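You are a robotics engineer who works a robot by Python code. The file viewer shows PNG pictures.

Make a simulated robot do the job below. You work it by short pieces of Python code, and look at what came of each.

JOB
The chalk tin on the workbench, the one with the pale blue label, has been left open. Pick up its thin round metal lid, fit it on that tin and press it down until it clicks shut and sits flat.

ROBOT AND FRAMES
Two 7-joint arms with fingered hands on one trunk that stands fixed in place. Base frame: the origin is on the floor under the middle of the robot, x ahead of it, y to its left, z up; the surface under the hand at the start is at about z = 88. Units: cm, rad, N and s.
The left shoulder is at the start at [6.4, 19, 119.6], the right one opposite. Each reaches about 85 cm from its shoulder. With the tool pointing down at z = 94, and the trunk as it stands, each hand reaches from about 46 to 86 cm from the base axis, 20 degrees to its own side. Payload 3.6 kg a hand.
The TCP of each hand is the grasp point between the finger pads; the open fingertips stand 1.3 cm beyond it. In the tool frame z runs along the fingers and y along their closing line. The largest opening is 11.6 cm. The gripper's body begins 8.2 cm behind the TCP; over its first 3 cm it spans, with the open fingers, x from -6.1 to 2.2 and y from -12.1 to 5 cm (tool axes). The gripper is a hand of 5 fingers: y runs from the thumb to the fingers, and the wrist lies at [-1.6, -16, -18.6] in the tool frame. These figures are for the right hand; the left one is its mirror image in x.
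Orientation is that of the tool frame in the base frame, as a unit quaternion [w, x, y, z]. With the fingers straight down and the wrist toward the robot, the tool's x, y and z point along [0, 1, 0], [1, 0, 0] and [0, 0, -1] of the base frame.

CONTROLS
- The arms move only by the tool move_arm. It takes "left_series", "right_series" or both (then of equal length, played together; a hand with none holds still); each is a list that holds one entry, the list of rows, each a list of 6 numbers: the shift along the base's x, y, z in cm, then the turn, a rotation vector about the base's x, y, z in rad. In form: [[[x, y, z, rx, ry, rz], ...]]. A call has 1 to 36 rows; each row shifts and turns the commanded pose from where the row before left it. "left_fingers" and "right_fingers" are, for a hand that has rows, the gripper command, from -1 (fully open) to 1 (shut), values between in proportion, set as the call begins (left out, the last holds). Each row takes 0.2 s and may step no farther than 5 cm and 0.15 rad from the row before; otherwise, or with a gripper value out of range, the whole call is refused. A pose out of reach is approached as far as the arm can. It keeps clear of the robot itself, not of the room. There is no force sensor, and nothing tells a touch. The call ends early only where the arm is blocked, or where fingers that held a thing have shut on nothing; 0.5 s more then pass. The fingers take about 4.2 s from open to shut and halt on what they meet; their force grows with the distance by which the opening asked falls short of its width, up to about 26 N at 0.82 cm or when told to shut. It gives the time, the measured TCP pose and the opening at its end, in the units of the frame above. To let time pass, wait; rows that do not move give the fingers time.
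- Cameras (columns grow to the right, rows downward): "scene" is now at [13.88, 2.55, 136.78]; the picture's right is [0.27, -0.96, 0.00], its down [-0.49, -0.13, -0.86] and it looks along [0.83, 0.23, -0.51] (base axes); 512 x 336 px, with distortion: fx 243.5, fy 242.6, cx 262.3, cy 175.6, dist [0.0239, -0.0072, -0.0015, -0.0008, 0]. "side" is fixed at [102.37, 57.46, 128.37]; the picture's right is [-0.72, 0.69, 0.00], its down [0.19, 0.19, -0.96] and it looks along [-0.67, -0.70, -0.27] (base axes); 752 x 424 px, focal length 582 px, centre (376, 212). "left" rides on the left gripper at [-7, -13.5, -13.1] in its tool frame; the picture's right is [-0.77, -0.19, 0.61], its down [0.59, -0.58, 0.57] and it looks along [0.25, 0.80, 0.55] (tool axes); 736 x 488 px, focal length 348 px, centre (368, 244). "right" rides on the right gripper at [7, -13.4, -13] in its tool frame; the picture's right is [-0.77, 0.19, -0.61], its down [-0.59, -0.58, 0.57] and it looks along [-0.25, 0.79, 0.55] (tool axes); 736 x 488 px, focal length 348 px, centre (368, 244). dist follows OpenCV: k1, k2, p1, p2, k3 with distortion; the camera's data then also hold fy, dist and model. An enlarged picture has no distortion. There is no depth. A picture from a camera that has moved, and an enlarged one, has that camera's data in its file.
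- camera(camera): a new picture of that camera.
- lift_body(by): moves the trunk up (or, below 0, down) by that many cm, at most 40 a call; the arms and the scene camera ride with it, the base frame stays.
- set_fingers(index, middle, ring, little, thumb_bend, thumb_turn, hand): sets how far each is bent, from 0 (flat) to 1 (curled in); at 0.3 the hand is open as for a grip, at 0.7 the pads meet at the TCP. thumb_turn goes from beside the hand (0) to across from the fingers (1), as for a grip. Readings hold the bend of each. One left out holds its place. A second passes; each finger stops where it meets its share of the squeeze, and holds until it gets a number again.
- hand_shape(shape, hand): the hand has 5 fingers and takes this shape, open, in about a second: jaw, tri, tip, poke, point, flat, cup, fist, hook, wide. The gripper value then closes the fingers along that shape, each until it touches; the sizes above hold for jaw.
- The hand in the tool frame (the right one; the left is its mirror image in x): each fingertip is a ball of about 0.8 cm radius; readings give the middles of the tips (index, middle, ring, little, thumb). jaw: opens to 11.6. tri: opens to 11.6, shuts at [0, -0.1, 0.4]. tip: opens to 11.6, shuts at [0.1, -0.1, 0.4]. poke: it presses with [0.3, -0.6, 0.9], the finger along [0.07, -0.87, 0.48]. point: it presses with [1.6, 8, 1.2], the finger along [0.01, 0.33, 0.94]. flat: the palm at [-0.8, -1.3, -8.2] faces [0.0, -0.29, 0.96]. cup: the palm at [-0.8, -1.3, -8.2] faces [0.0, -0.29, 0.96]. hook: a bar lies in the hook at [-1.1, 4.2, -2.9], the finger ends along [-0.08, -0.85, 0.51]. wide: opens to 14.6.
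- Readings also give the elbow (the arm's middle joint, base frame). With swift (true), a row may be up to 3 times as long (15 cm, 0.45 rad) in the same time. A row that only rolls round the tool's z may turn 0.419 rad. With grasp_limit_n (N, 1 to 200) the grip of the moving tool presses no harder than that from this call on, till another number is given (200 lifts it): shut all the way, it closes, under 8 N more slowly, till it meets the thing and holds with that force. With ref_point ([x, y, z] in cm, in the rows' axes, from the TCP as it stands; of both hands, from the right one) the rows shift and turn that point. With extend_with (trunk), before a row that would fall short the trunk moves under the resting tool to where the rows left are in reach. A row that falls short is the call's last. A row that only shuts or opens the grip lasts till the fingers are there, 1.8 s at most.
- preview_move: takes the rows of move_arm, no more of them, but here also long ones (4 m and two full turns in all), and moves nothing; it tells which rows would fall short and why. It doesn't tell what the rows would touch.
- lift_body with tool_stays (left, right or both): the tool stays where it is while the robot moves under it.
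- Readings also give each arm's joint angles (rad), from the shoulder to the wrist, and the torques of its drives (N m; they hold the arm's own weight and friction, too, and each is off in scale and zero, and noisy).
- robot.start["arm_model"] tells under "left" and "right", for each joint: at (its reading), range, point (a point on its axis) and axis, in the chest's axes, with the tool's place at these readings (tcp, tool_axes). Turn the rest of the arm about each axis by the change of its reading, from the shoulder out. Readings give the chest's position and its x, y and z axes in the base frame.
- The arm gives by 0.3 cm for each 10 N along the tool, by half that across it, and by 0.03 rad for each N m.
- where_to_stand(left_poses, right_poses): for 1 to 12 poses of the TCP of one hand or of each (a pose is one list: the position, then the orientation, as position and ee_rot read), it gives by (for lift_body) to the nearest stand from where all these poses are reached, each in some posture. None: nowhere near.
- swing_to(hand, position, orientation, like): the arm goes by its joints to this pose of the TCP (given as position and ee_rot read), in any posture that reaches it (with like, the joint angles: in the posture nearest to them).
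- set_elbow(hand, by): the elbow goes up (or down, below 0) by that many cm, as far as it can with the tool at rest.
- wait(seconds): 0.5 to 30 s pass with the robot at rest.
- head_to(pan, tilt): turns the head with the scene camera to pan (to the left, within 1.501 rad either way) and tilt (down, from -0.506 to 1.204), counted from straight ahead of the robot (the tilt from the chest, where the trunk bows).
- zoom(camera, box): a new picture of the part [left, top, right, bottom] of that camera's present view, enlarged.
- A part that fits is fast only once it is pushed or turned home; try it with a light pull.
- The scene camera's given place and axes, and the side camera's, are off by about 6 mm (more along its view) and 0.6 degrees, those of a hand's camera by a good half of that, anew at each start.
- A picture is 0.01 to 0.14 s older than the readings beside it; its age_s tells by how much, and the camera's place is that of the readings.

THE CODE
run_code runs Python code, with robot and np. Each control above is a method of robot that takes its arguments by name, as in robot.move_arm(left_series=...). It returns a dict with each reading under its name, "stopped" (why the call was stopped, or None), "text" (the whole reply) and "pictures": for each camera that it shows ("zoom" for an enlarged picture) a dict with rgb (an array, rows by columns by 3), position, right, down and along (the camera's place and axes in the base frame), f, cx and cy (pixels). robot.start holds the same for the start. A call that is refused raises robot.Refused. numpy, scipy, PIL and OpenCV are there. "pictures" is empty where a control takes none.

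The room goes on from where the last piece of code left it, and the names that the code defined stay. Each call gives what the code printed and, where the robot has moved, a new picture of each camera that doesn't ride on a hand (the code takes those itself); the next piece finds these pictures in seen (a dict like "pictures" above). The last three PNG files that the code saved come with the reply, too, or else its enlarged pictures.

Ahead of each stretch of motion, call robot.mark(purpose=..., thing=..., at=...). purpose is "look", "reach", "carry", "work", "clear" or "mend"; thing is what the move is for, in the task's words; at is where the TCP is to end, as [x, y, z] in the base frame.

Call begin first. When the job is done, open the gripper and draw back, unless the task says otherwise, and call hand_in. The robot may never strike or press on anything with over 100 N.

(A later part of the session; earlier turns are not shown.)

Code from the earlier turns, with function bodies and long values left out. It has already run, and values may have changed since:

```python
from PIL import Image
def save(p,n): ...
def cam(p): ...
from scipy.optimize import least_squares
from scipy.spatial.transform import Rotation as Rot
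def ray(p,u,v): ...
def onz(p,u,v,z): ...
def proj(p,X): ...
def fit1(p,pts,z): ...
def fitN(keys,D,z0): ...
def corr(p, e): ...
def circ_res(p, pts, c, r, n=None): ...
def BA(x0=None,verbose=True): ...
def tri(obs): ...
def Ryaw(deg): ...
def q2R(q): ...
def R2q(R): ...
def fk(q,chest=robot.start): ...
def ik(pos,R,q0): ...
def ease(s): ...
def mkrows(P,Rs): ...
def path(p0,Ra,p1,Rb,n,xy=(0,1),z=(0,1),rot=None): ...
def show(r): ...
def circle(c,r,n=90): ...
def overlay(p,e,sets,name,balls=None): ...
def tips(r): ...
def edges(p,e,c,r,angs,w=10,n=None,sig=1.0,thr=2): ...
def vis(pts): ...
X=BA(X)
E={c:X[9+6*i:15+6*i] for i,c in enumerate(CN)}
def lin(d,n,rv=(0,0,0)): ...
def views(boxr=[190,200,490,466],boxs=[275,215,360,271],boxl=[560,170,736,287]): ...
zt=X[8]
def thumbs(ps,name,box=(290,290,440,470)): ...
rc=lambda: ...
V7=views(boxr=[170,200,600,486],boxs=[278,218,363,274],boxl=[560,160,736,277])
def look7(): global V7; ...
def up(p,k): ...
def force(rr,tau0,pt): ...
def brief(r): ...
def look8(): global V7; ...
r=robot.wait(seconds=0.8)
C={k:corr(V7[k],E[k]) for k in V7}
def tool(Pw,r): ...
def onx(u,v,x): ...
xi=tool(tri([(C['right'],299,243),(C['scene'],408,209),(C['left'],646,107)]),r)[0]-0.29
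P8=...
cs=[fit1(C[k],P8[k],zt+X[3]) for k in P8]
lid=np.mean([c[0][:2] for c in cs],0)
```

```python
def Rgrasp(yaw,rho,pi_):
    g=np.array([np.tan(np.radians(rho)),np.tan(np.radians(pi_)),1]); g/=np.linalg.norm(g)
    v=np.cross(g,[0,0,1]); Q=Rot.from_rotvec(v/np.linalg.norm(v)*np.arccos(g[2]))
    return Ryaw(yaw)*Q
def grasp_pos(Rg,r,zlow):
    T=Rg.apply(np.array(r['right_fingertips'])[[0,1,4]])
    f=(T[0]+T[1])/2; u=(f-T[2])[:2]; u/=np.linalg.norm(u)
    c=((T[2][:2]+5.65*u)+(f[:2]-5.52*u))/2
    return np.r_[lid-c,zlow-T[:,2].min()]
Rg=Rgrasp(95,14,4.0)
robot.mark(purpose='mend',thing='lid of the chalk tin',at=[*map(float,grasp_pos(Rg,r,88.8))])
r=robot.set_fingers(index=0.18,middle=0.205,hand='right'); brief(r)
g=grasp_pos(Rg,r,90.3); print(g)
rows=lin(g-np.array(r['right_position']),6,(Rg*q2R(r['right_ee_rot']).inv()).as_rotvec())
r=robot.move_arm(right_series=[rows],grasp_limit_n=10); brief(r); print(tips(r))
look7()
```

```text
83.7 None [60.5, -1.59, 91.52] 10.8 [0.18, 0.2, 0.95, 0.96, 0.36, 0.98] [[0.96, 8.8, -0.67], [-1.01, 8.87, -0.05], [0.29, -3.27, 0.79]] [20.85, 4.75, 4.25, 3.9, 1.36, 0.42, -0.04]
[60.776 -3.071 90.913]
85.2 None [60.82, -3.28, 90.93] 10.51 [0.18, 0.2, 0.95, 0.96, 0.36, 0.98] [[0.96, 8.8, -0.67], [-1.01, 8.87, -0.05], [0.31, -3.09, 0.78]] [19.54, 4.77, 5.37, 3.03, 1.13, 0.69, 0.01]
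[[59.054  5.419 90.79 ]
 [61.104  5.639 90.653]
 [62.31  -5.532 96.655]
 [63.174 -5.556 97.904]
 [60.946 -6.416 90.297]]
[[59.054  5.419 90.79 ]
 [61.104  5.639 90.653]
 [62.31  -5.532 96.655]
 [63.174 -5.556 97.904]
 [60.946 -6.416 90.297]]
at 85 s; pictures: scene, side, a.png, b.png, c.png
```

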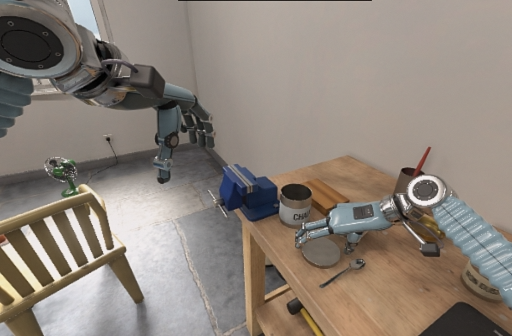

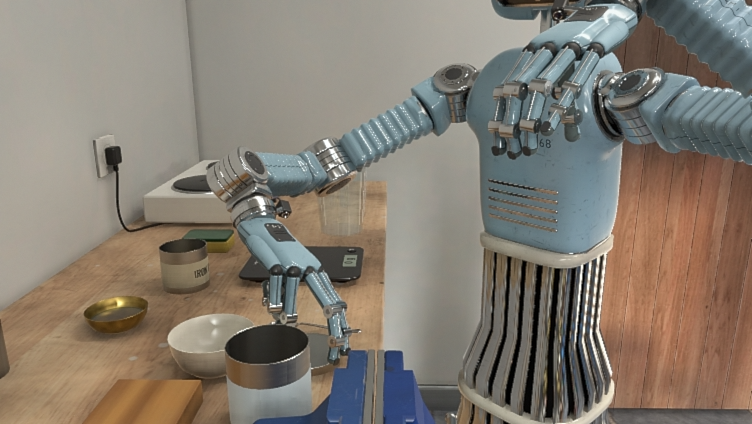

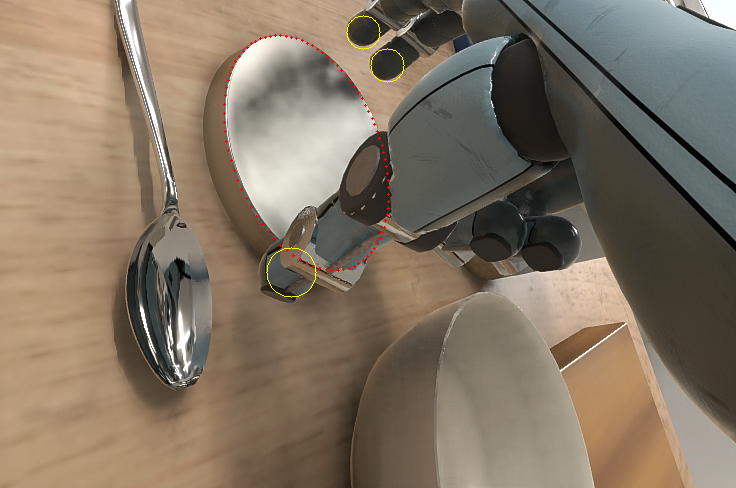

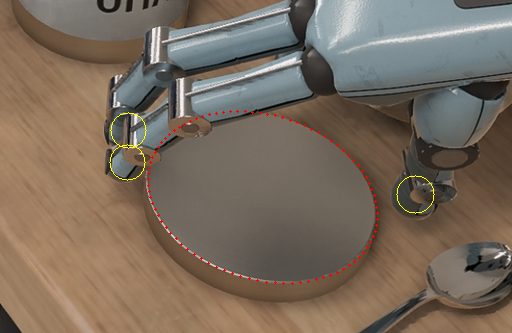

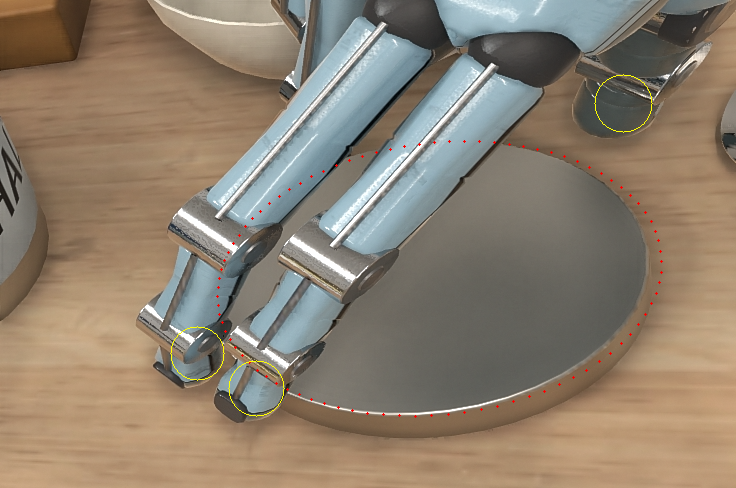

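```python
lid=np.array([60.45,-0.17])
Rg=Rgrasp(95,14,4.7)
g=grasp_pos(Rg,r,88.85); print(g)
rows=lin(g-np.array(r['right_position']),5,(Rg*q2R(r['right_ee_rot']).inv()).as_rotvec())
r=robot.move_arm(right_series=[rows]); brief(r); print(tips(r))
r=robot.set_fingers(index=0.30,middle=0.31,thumb_bend=0.62,hand='right'); brief(r)
r=robot.wait(seconds=1.2); brief(r)
look7()
```

```text
[60.762 -3.064 89.433]
86.5 None [60.65, -2.88, 89.42] 10.52 [0.18, 0.2, 0.95, 0.96, 0.36, 0.98] [[0.96, 8.8, -0.67], [-1.01, 8.87, -0.05], [0.31, -3.09, 0.78]] [17.27, 5.03, 4.59, 3.61, 0.92, 0.62, 0.14]
[[58.885  5.814 89.101]
 [60.937  6.033 88.991]
 [62.055 -5.031 95.205]
 [62.901 -5.033 96.467]
 [60.786 -6.027 88.844]]
87.4 None [60.7, -2.81, 89.54] 9.42 [0.22, 0.23, 0.95, 0.96, 0.7, 0.98] [[0.97, 8.05, -0.16], [-1.04, 8.29, 0.25], [0.4, -2.67, 0.65]] [16.58, 5.12, 4.34, 2.56, 0.46, 0.45, -0.07]
88.6 None [60.68, -2.85, 89.52] 9.4 [0.21, 0.23, 0.95, 0.96, 0.7, 0.98] [[0.98, 8.23, -0.22], [-1.04, 8.29, 0.25], [0.46, -2.63, 0.78]] [17.52, 4.52, 4.11, 2.78, 0.55, 0.5, 0.03]
[[59.059  5.257 88.896]
 [61.122  5.477 88.94 ]
 [62.099 -5.06  95.279]
 [62.947 -5.076 96.539]
 [60.633 -5.547 88.842]]
at 89 s; pictures: scene, side, a.png, b.png, c.png
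```

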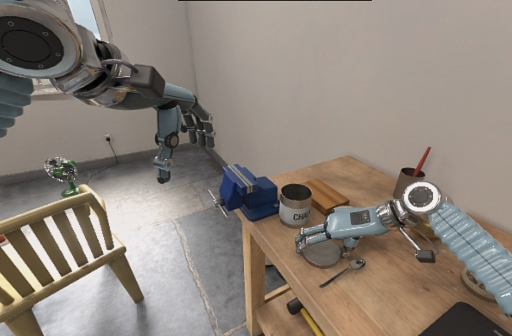

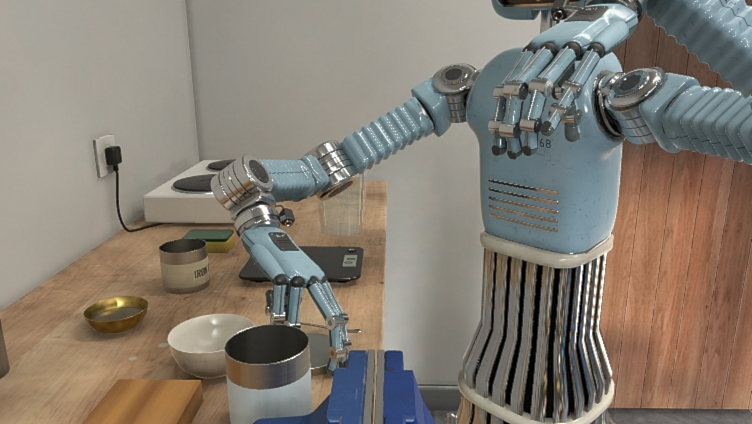

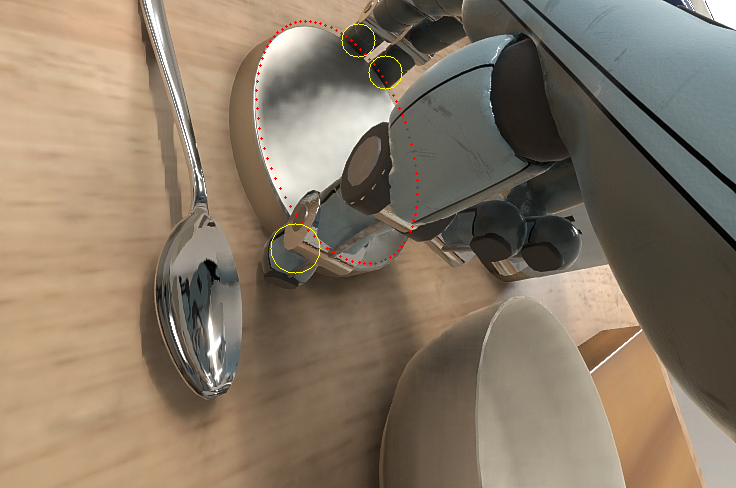

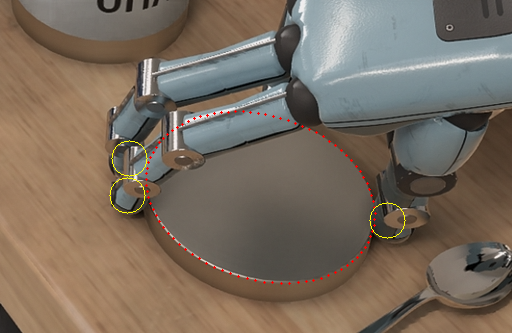

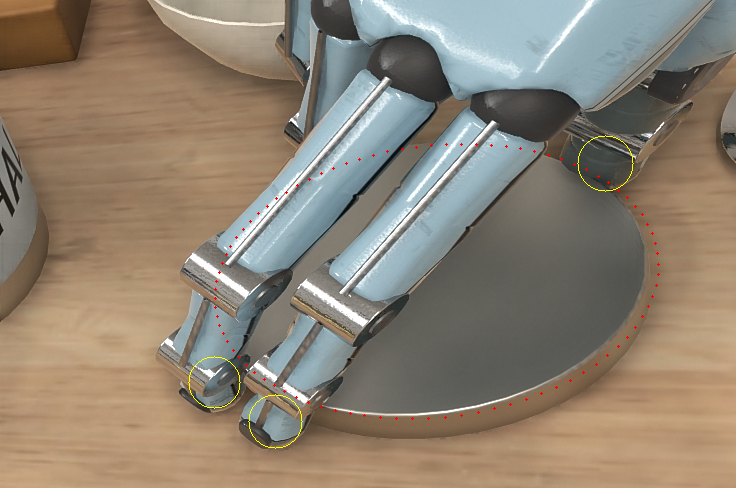

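```python
robot.mark(purpose='carry',thing='lid of the chalk tin',at=[60.7,-2.9,90.8])
rg_=r
r=robot.move_arm(right_series=[[[0,0,z,0,0,0] for z in (.1,.15,.2,.3,.35,.25,.1)]]); brief(r)
look7()
```

```text
90.2 None [60.62, -2.8, 90.83] 9.4 [0.21, 0.23, 0.95, 0.96, 0.7, 0.98] [[0.91, 8.24, -0.24], [-1.03, 8.23, 0.43], [0.46, -2.63, 0.78]] [18.98, 5.3, 5.5, 3.94, 1.15, 0.89, -0.01]
[[59.053  5.318 90.174]
 [61.094  5.451 90.01 ]
 [62.038 -4.961 96.608]
 [62.886 -4.965 97.868]
 [60.576 -5.503 90.174]]
at 90 s; pictures: scene, side, a.png, b.png, c.png
```

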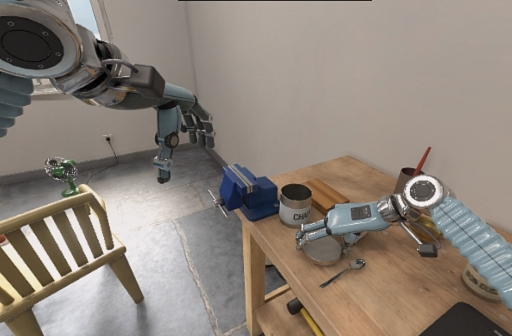

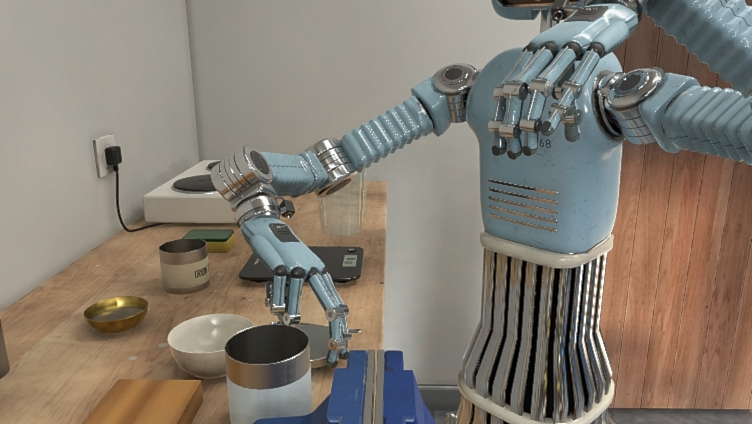

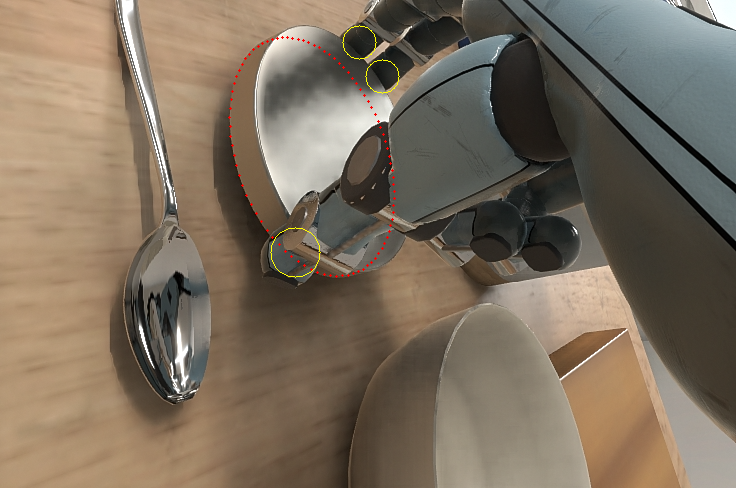

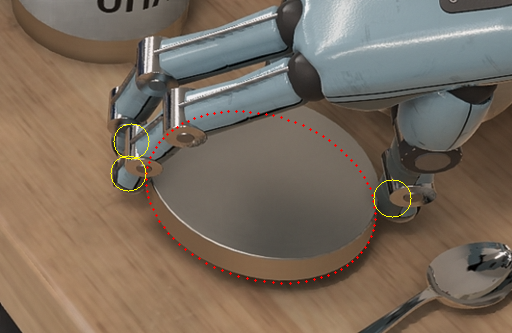

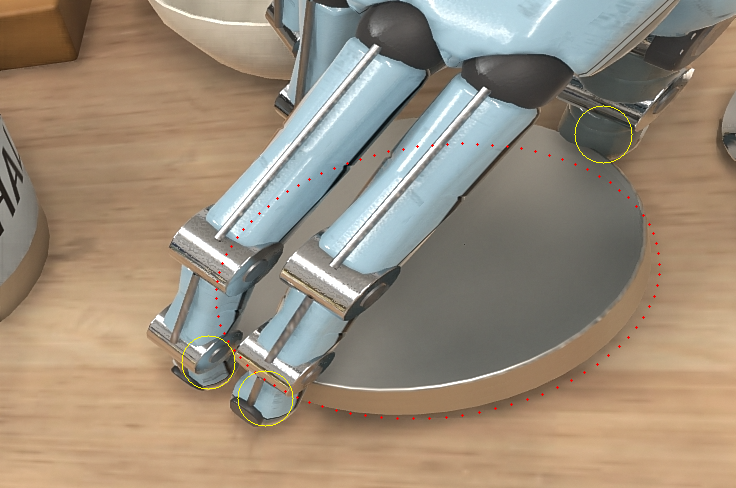

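```python
H={}
H['right']=robot.zoom(camera='right',box=[235,205,485,371])['pictures']['zoom']
H['scene']=up(robot.zoom(camera='scene',box=[281,220,356,269])['pictures']['zoom'],2)
H['left']=robot.zoom(camera='left',box=[585,180,730,276])['pictures']['zoom']
rH=r
c0=np.array([60.45,-.08,zt+X[3]+1.32])
for k,n in zip(H,'abc'): overlay(H[k],E[k],[(circle(c0,X[2]),(255,0,0)),(circle(c0-[0,0,X[3]],X[2]),(0,255,0))],n+'.png')
```

```text
at 90 s; pictures: a.png, b.png, c.png
```

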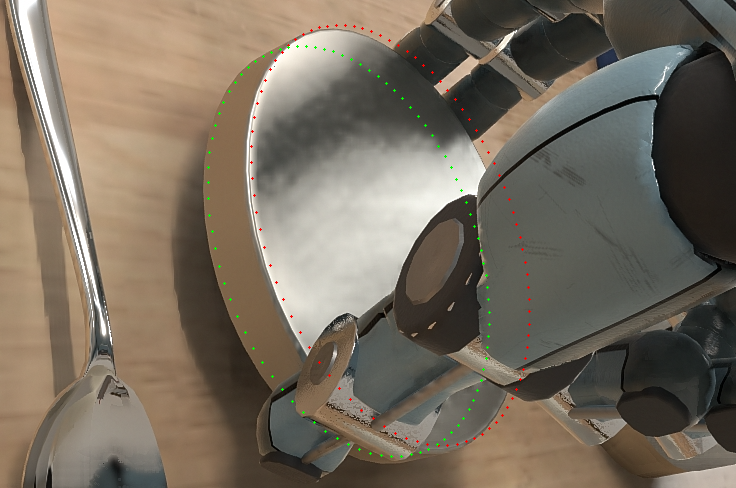

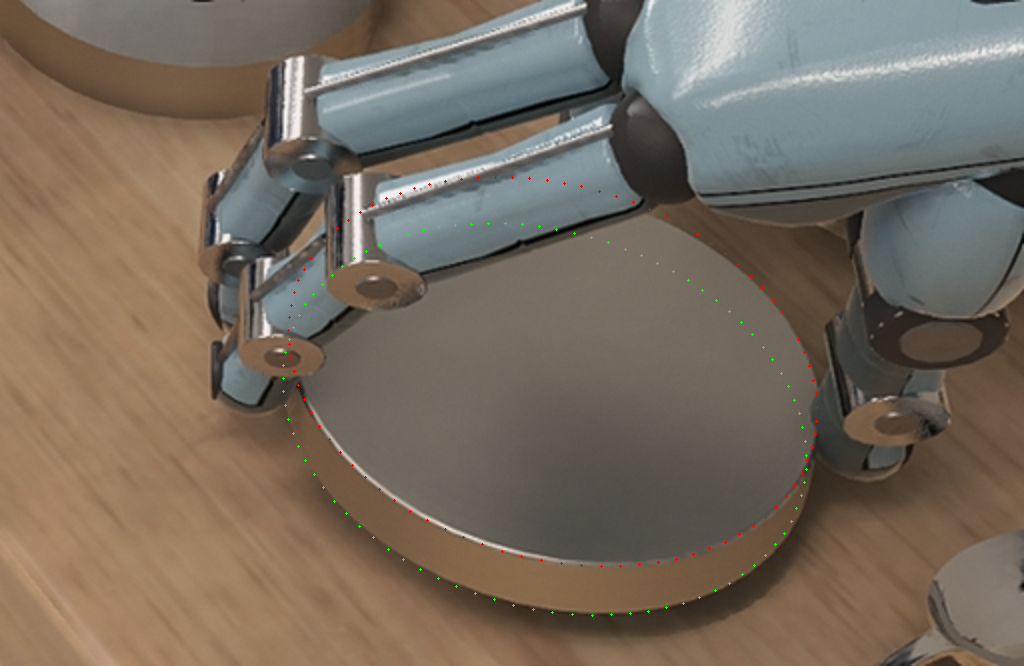

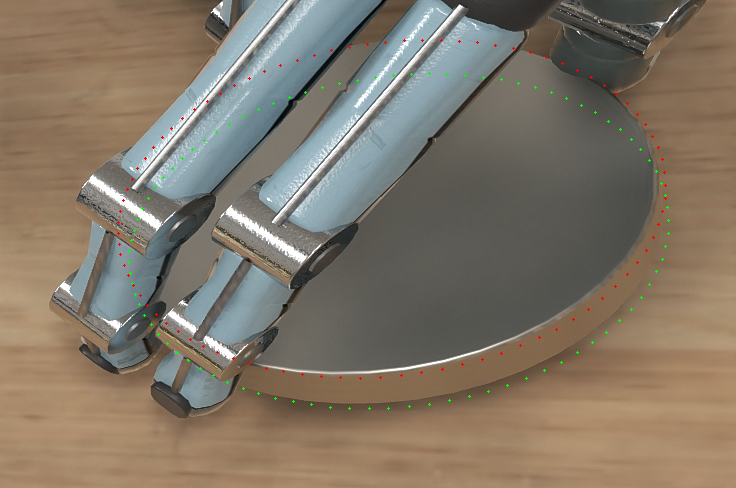

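```python
Rn=q2R(r['right_ee_rot']); pn=np.array(r['right_position'])
cl=Rn.inv().apply(c0-pn); print(cl)
tin=X[4:6].copy(); zrim=X[8]+X[7]; print(tin,zrim)
c1=np.r_[tin,zrim+X[3]+1.1]
n=24; S=np.linspace(0,1,n+1); P=[];Rs=[]
for s in S:
    k=ease((s-.25)/.68); ky=ease((s-.1)/.8)
    z=c0[2]+(c1[2]+1.6-c0[2])*ease(s/.6)-1.6*ease((s-.65)/.35)
    c=np.r_[c0[:2]+(c1[:2]-c0[:2])*k,z]; Rk=Rot.from_euler('z',-42*ky,degrees=True)*Rn
    P.append(c-Rk.apply(cl)); Rs.append(Rk)
    if z-1.25<zrim+1: print(c,np.linalg.norm(c[:2]-tin).round(1))
rows=mkrows(P,Rs)
pv=robot.preview_move(right_series=[rows+[[0,0,-3,0,0,0]]]); print(pv['text'])
if pv['text'].startswith('every row'):
    robot.mark(purpose='carry',thing='lid of the chalk tin',at=[*map(float,P[-1])])
    r=robot.move_arm(right_series=[rows]); show(r)
    def tinviews():
        H={}
        H['right']=robot.zoom(camera='right',box=[215,205,485,384])['pictures']['zoom']
        H['scene']=up(robot.zoom(camera='scene',box=[260,170,335,219])['pictures']['zoom'],2)
        H['left']=robot.zoom(camera='left',box=[445,130,605,236])['pictures']['zoom']
        H['side']=robot.zoom(camera='side',box=[178,295,358,396])['pictures']['zoom']
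        return H
    H=tinviews()
    c=np.array(r['right_position'])+q2R(r['right_ee_rot']).apply(cl); print(c)
    for k in H: overlay(H[k],E[k],[(circle(c,X[2]),(255,0,0)),(circle(c-[0,0,X[3]],X[2]),(0,255,0)),(circle([*tin,zrim],X[6]),(0,255,255))],k+'.png')
    def pair(a,b,n):
        A,B=Image.open(a),Image.open(b); W=Image.new('RGB',(A.width+B.width,max(A.height,B.height))); W.paste(A,(0,0)); W.paste(B,(A.width,0)); W.save(n)
    pair('right.png','left.png','a.png'); Image.open('scene.png').save('b.png'); Image.open('side.png').save('c.png')
```

```text
[-0.014  2.741  0.1  ]
[72.332  8.517] 97.944744754063
[60.45  -0.08  90.516] 14.7
[60.45  -0.08  90.673] 14.7
[60.45  -0.08  91.113] 14.7
[60.45 -0.08 91.79] 14.7
[60.45 -0.08 92.66] 14.7
[60.45  -0.08  93.675] 14.7
[60.45  -0.08  94.791] 14.7
[60.578  0.013 95.961] 14.5
[60.942  0.276 97.141] 14.1
[61.507  0.685 98.284] 13.4
[62.242  1.216 99.345] 12.5
every row is in reach
right fingertips at the last pose, as now bent (base frame): [[74.9, 13.4, 96.9], [76.5, 12.2, 96.8], [70.3, 3.8, 103.4], [70.9, 3.2, 104.5], [68.9, 4.4, 97.0]]
stopped None
time_s 95.3
right_position [70.64, 6.33, 100.59]
right_ee_rot [0.104, 0.315, 0.94, -0.076]
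right_gripper_width 9.4
right_bend [0.21, 0.23, 0.95, 0.96, 0.7, 0.98]
right_fingertips [[0.91, 8.24, -0.24], [-1.03, 8.23, 0.43], [-2.6, -2.72, -5.09], [-3.73, -2.89, -6.09], [0.46, -2.63, 0.78]]
right_joint angles [1.349, 0.37, -0.684, 1.052, 0.977, -1.089, -0.278]
right_joint torques [21.23, 4.51, 5.47, 3.87, -0.04, 1.53, 0.07]
chest position [2.8, 0.05, 119.06]
[ 72.334   8.466 100.284]
at 95 s; pictures: scene, side, a.png, b.png, c.png
```

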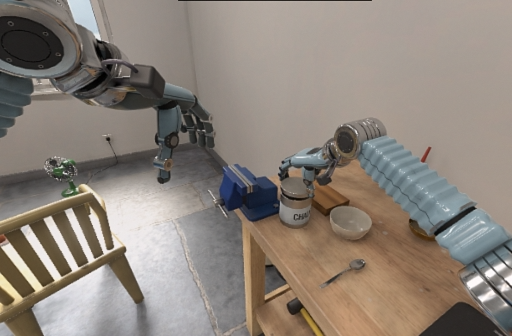

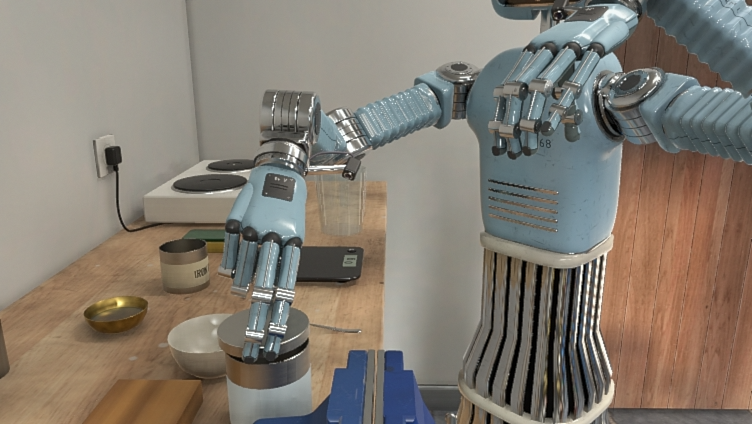

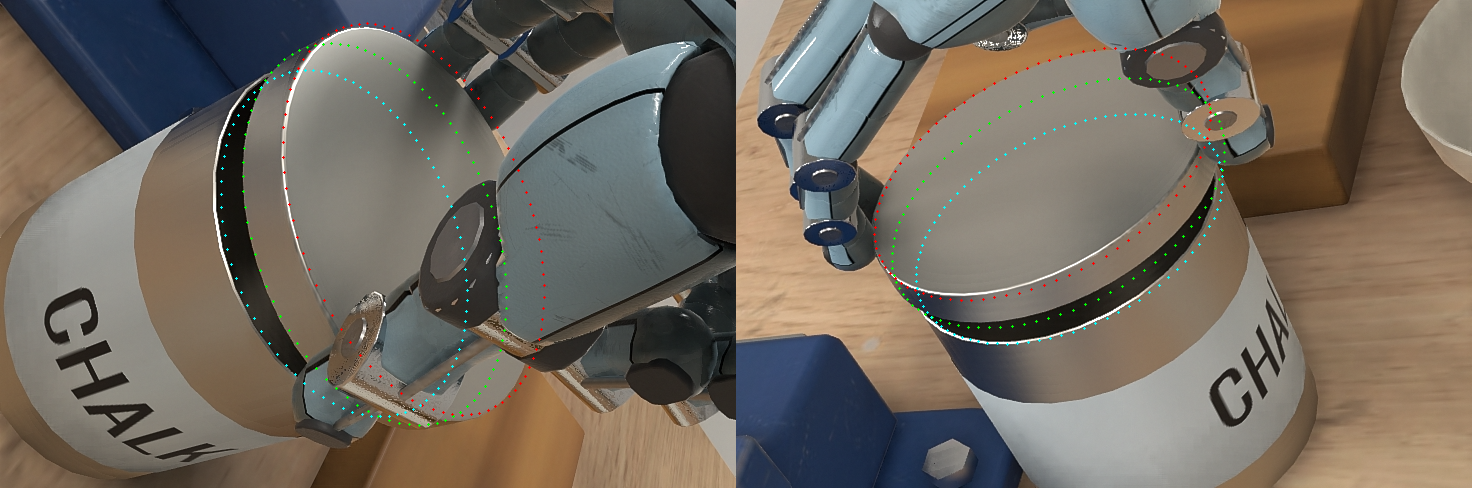

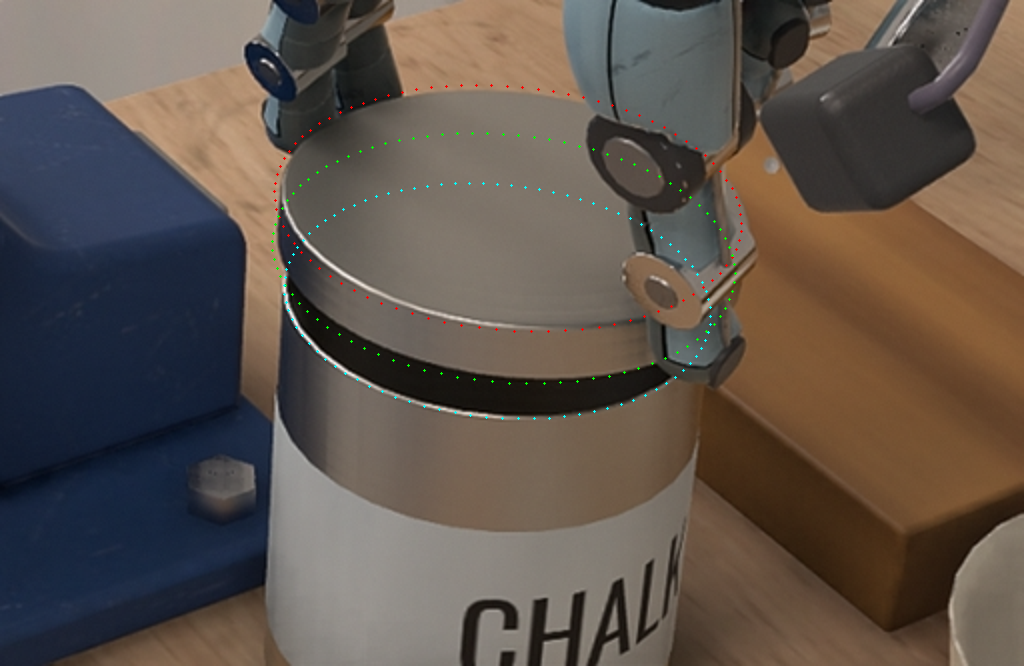

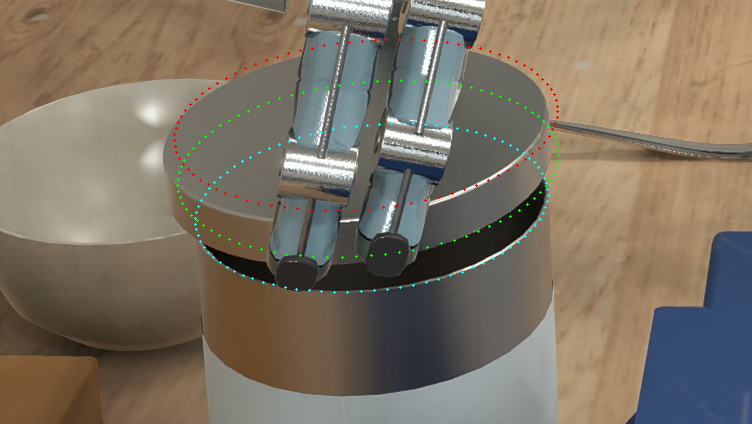

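```python
for k,n in (('side','a'),('left','b'),('right','c')): save(up(H[k],2),n+'.png')
```

```text
at 95 s; pictures: a.png, b.png, c.png
```

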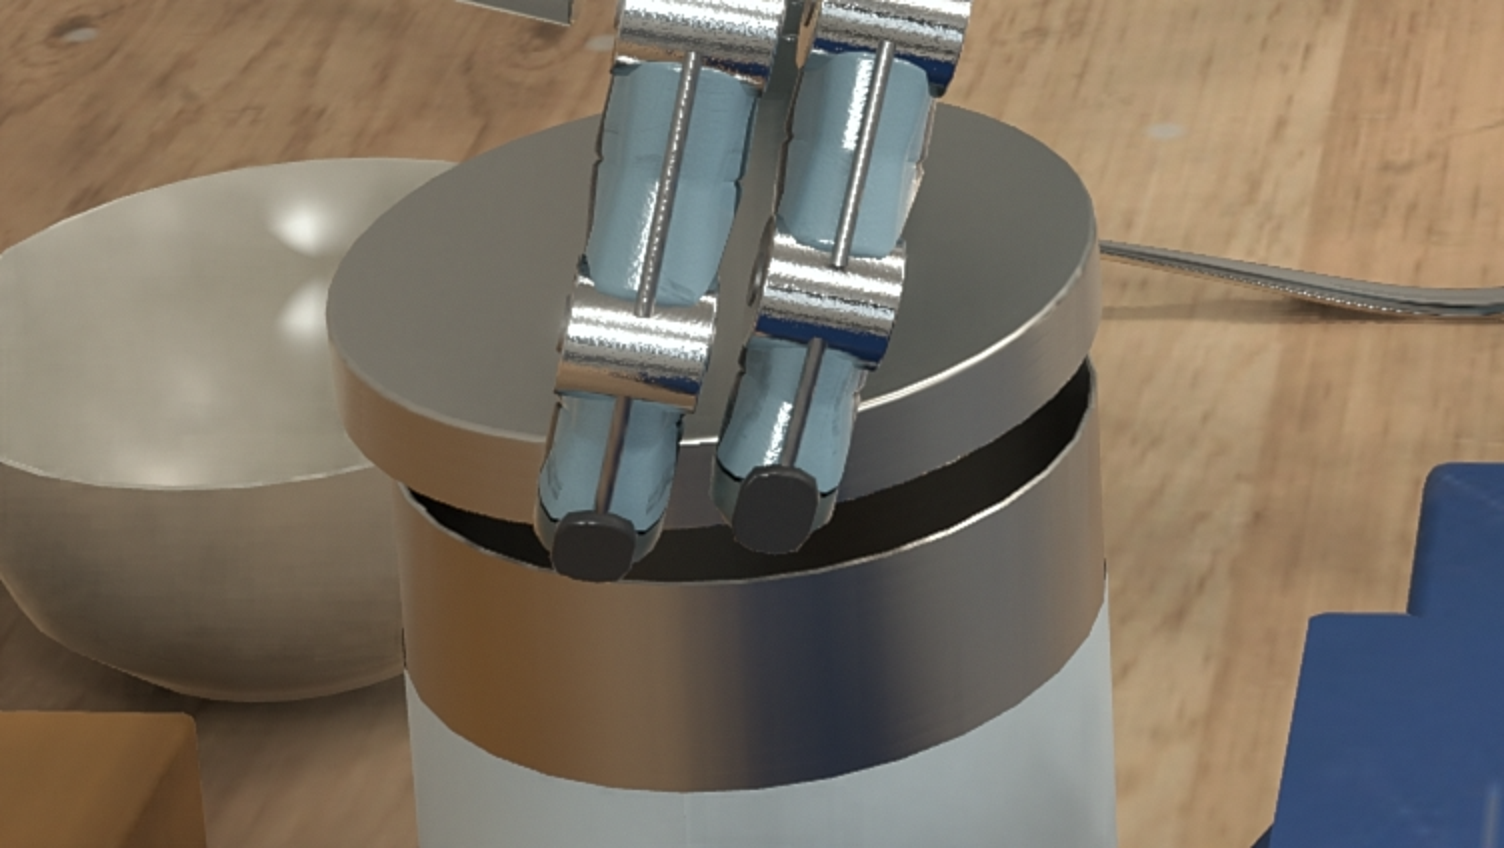

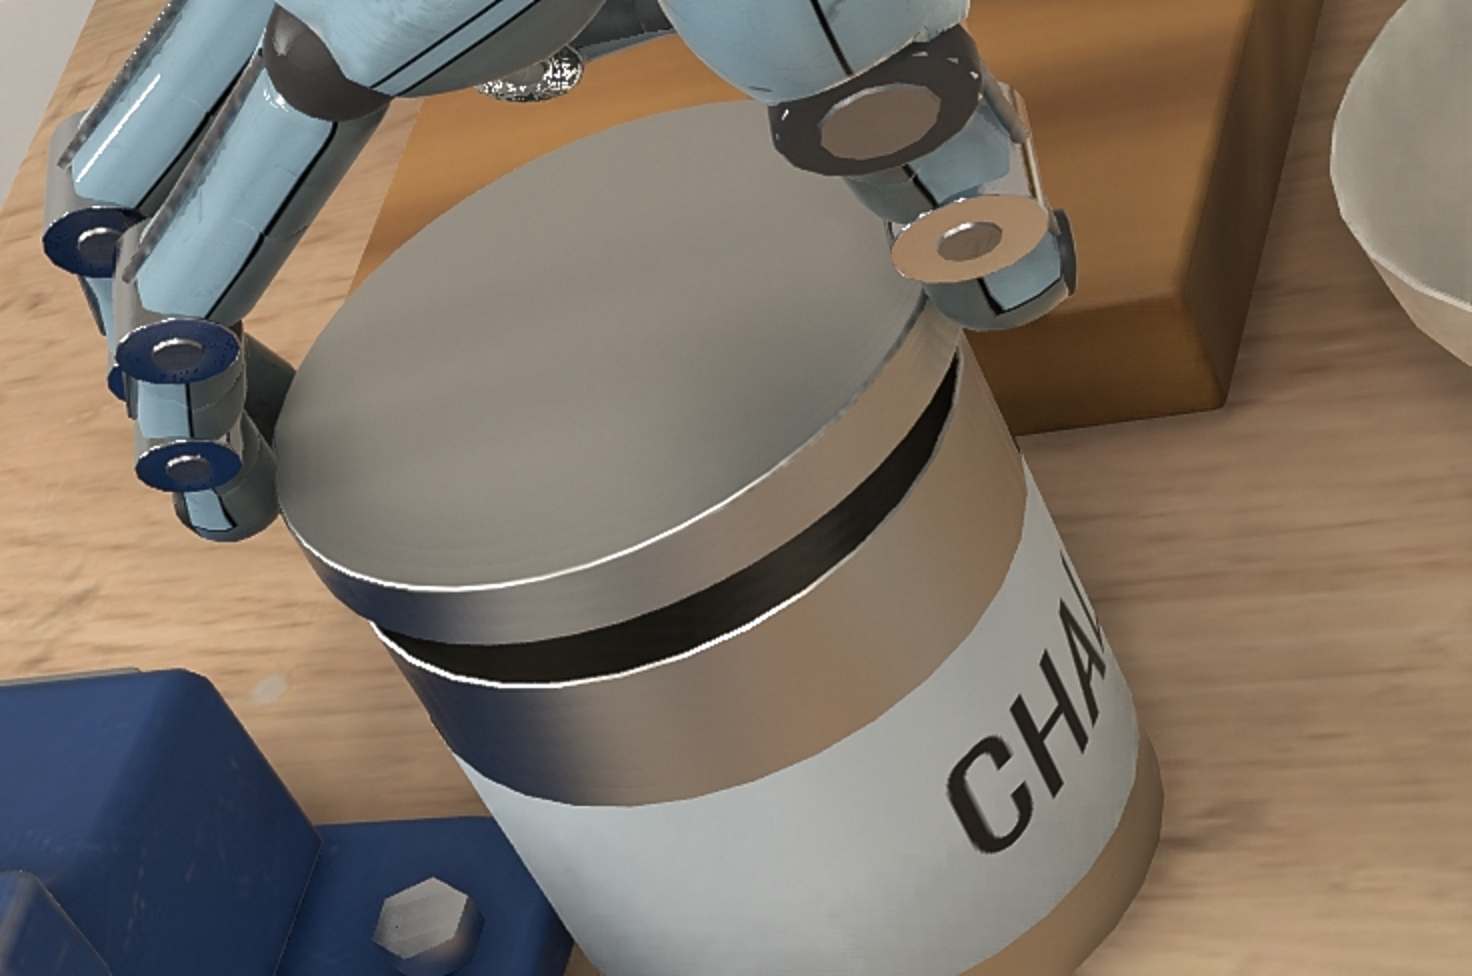

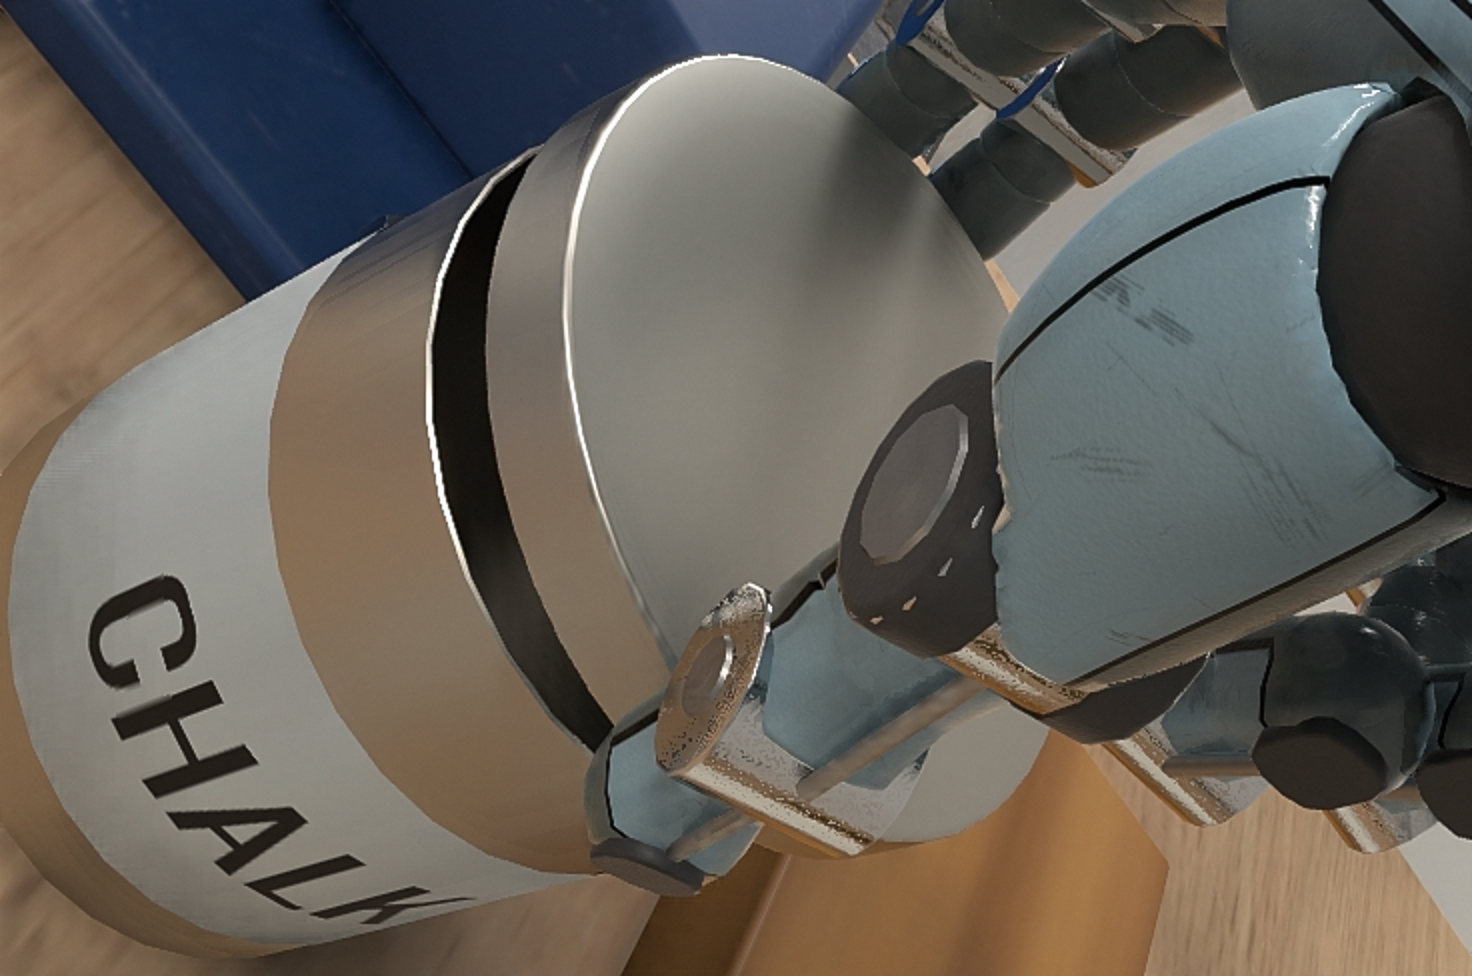

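```python
HH={k:(up(H[k],2) if k!='scene' else H[k]) for k in H}
O={
'side':dict(top=[(326,310),(345,257),(400,200),(460,163),(530,137),(595,118),(945,104),(1010,125),(1065,162),(1092,210),(1060,295),(1000,345),(930,382),(870,404),(700,441),(540,441),(470,428),(400,402),(350,368)],
  bot=[(350,440),(380,470),(430,497),(480,514),(530,524),(690,528),(845,501),(920,474),(990,441),(1050,400),(1090,352)],
  rim=[(401,490),(440,530),(490,555),(545,572),(660,583),(740,582),(830,569),(920,542),(1000,506),(1060,459),(1092,410)],
  lab=[(415,690),(470,742),(550,774),(680,792),(780,787),(880,768),(980,730),(1050,683),(1095,630)]),
'left':dict(top=[(274,460),(295,375),(350,297),(430,222),(520,166),(620,124),(700,103),(765,100),(915,315),(870,383),(800,448),(720,507),(640,549),(550,579),(460,590),(380,582),(320,555),(287,518)],
  bot=[(335,595),(385,627),(450,643),(520,644),(600,628),(690,595),(780,545),(860,481),(920,415),(953,360)],
  rim=[(380,637),(425,670),(480,686),(550,688),(630,672),(710,647),(800,597),(880,528),(935,452),(958,385)],
  lab=[(470,768),(530,795),(620,806),(720,793),(820,753),(920,686),(985,610),(1022,520)]),
'right':dict(top=[(725,54),(660,73),(610,122),(578,200),(565,300),(572,400),(598,510),(640,605),(790,68),(860,110),(930,180),(990,272),(1040,750),(1000,808),(950,835)],
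  bot=[(535,158),(505,215),(488,300),(487,390),(503,500),(535,600),(580,680),(608,718),(800,856),(850,857)],
  rim=[(510,163),(462,218),(432,295),(426,400),(440,500),(472,595),(520,680),(580,745)],
  lab=[(345,252),(295,325),(270,430),(277,560),(315,675),(385,780),(470,848),(540,870)]),
'scene':dict(top=[(281,192),(300,148),(350,112),(410,95),(480,89),(570,98),(745,215),(300,235),(350,278),(420,307),(500,324),(570,328),(630,321)],
  bot=[(290,272),(330,314),(400,354),(480,374),(560,380),(630,372)],
  rim=[(284,295),(310,345),(370,388),(450,412),(530,418),(600,409),(660,384)],
  lab=[(280,420),(320,470),(400,513),(500,531),(590,520),(660,485),(692,450)])}
def fitlid(HH,O,x0):
    ks=list(O)
    def res(x):
        c=x[:3]; n=np.r_[x[3:5],1]; n=n/np.linalg.norm(n); t=x[5:8]; lr,lh,tr,dl,lrb=x[8:13]; R=[]
        for i,k in enumerate(ks):
            e=x[13+6*i:19+6*i]; p=corr(corr(HH[k],E[k]),e); o=O[k]
            if o.get('top'): R.append(circ_res(p,o['top'],c,lr,n)/2)
            if o.get('bot'): R.append(circ_res(p,o['bot'],c-lh*n,lrb,n)/2)
            if o.get('rim'): R.append(circ_res(p,o['rim'],t,tr)/2)
            if o.get('lab'): R.append(circ_res(p,o['lab'],t-[0,0,dl],tr+.02)/2)
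            R.append(e/np.array([.15,.15,.25,.003,.003,.004]))
        R.append((x[8:13]-x0[8:13])/PRI)
        return np.concatenate(R)
    s=least_squares(res,np.r_[x0[:13],np.zeros(6*len(ks))],x_scale=np.r_[1,1,1,.1,.1,np.ones(8),np.tile([1,1,1,.01,.01,.01],len(ks))],loss='soft_l1')
    x=s.x; n=np.r_[x[3:5],1]; n/=np.linalg.norm(n)
    print('lid top',x[:3],'tilt deg',np.degrees(x[3:5]),'tin rim',x[5:8],'lr,lh,tr,dl,lrb',x[8:13],'rms',np.sqrt(np.mean(s.fun**2)))
    print('lid bottom centre - rim centre',x[:3]-x[9]*n-x[5:8])
    return x
PRI=np.array([.1,.1,.1,.5,.1])
Y=fitlid(HH,O,np.r_[c,0,0,tin,zrim,4.78,1.23,4.46,2.7,4.8])
```

```text
lid top [ 72.536   8.381 100.065] tilt deg [ 1.371 -0.781] tin rim [72.295  8.565 97.931] lr,lh,tr,dl,lrb [4.804 1.167 4.485 2.826 4.815] rms 0.664741675840053
lid bottom centre - rim centre [ 0.213 -0.168  0.968]
at 95 s; pictures: none, as the robot has not moved
```

```python
def state(r): return np.array(r['right_position']),q2R(r['right_ee_rot'])
pn,Rn=state(r)
n=np.r_[Y[3:5],1]; n/=np.linalg.norm(n)
cl=Rn.inv().apply(Y[:3]-pn); nl=Rn.inv().apply(n)
rv=np.cross(n,[0,0,1]); Rt=Rot.from_rotvec(rv)*Rn
tinc=Y[5:8].copy(); LR,LH,TR,DL=Y[8:12]
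g=tinc+[0,0,LH+0.25]-Rt.apply(cl)
robot.mark(purpose='carry',thing='lid of the chalk tin',at=[*map(float,g-[0,0,1.2])])
r=robot.move_arm(right_series=[lin(g-pn,4,rv)]); brief(r)
tau1=np.array(r['right_joint torques'])
def lookT():
    global H
    H=tinviews(); pn,Rn=state(r); c=pn+Rn.apply(cl); print('lid top by hand',c,'rel',c-tinc,np.degrees(Rn.apply(nl)[:2]))
    cc=np.r_[tinc[:2],c[2]]
    for k in H: overlay(H[k],E[k],[(circle(cc,LR,60),(255,0,0)),(circle(cc-[0,0,LH],LR,60),(0,255,0)),(circle(tinc-[0,0,DL],TR,60),(0,255,255))],k+'.png')
    pair('right.png','left.png','a.png'); Image.open('scene.png').save('b.png'); Image.open('side.png').resize((1504,848),Image.BICUBIC).save('c.png')
lookT()
```

```text
96.4 None [70.41, 6.43, 99.94] 9.4 [0.21, 0.23, 0.95, 0.96, 0.7, 0.98] [[0.91, 8.24, -0.24], [-1.03, 8.23, 0.43], [0.46, -2.63, 0.78]] [21.51, 3.86, 4.91, 3.14, 0.05, 1.43, 0.02]
lid top by hand [72.315  8.475 99.425] rel [ 0.02  -0.09   1.494] [ 0.282 -0.051]
at 96 s; pictures: scene, side, a.png, b.png, c.png
```

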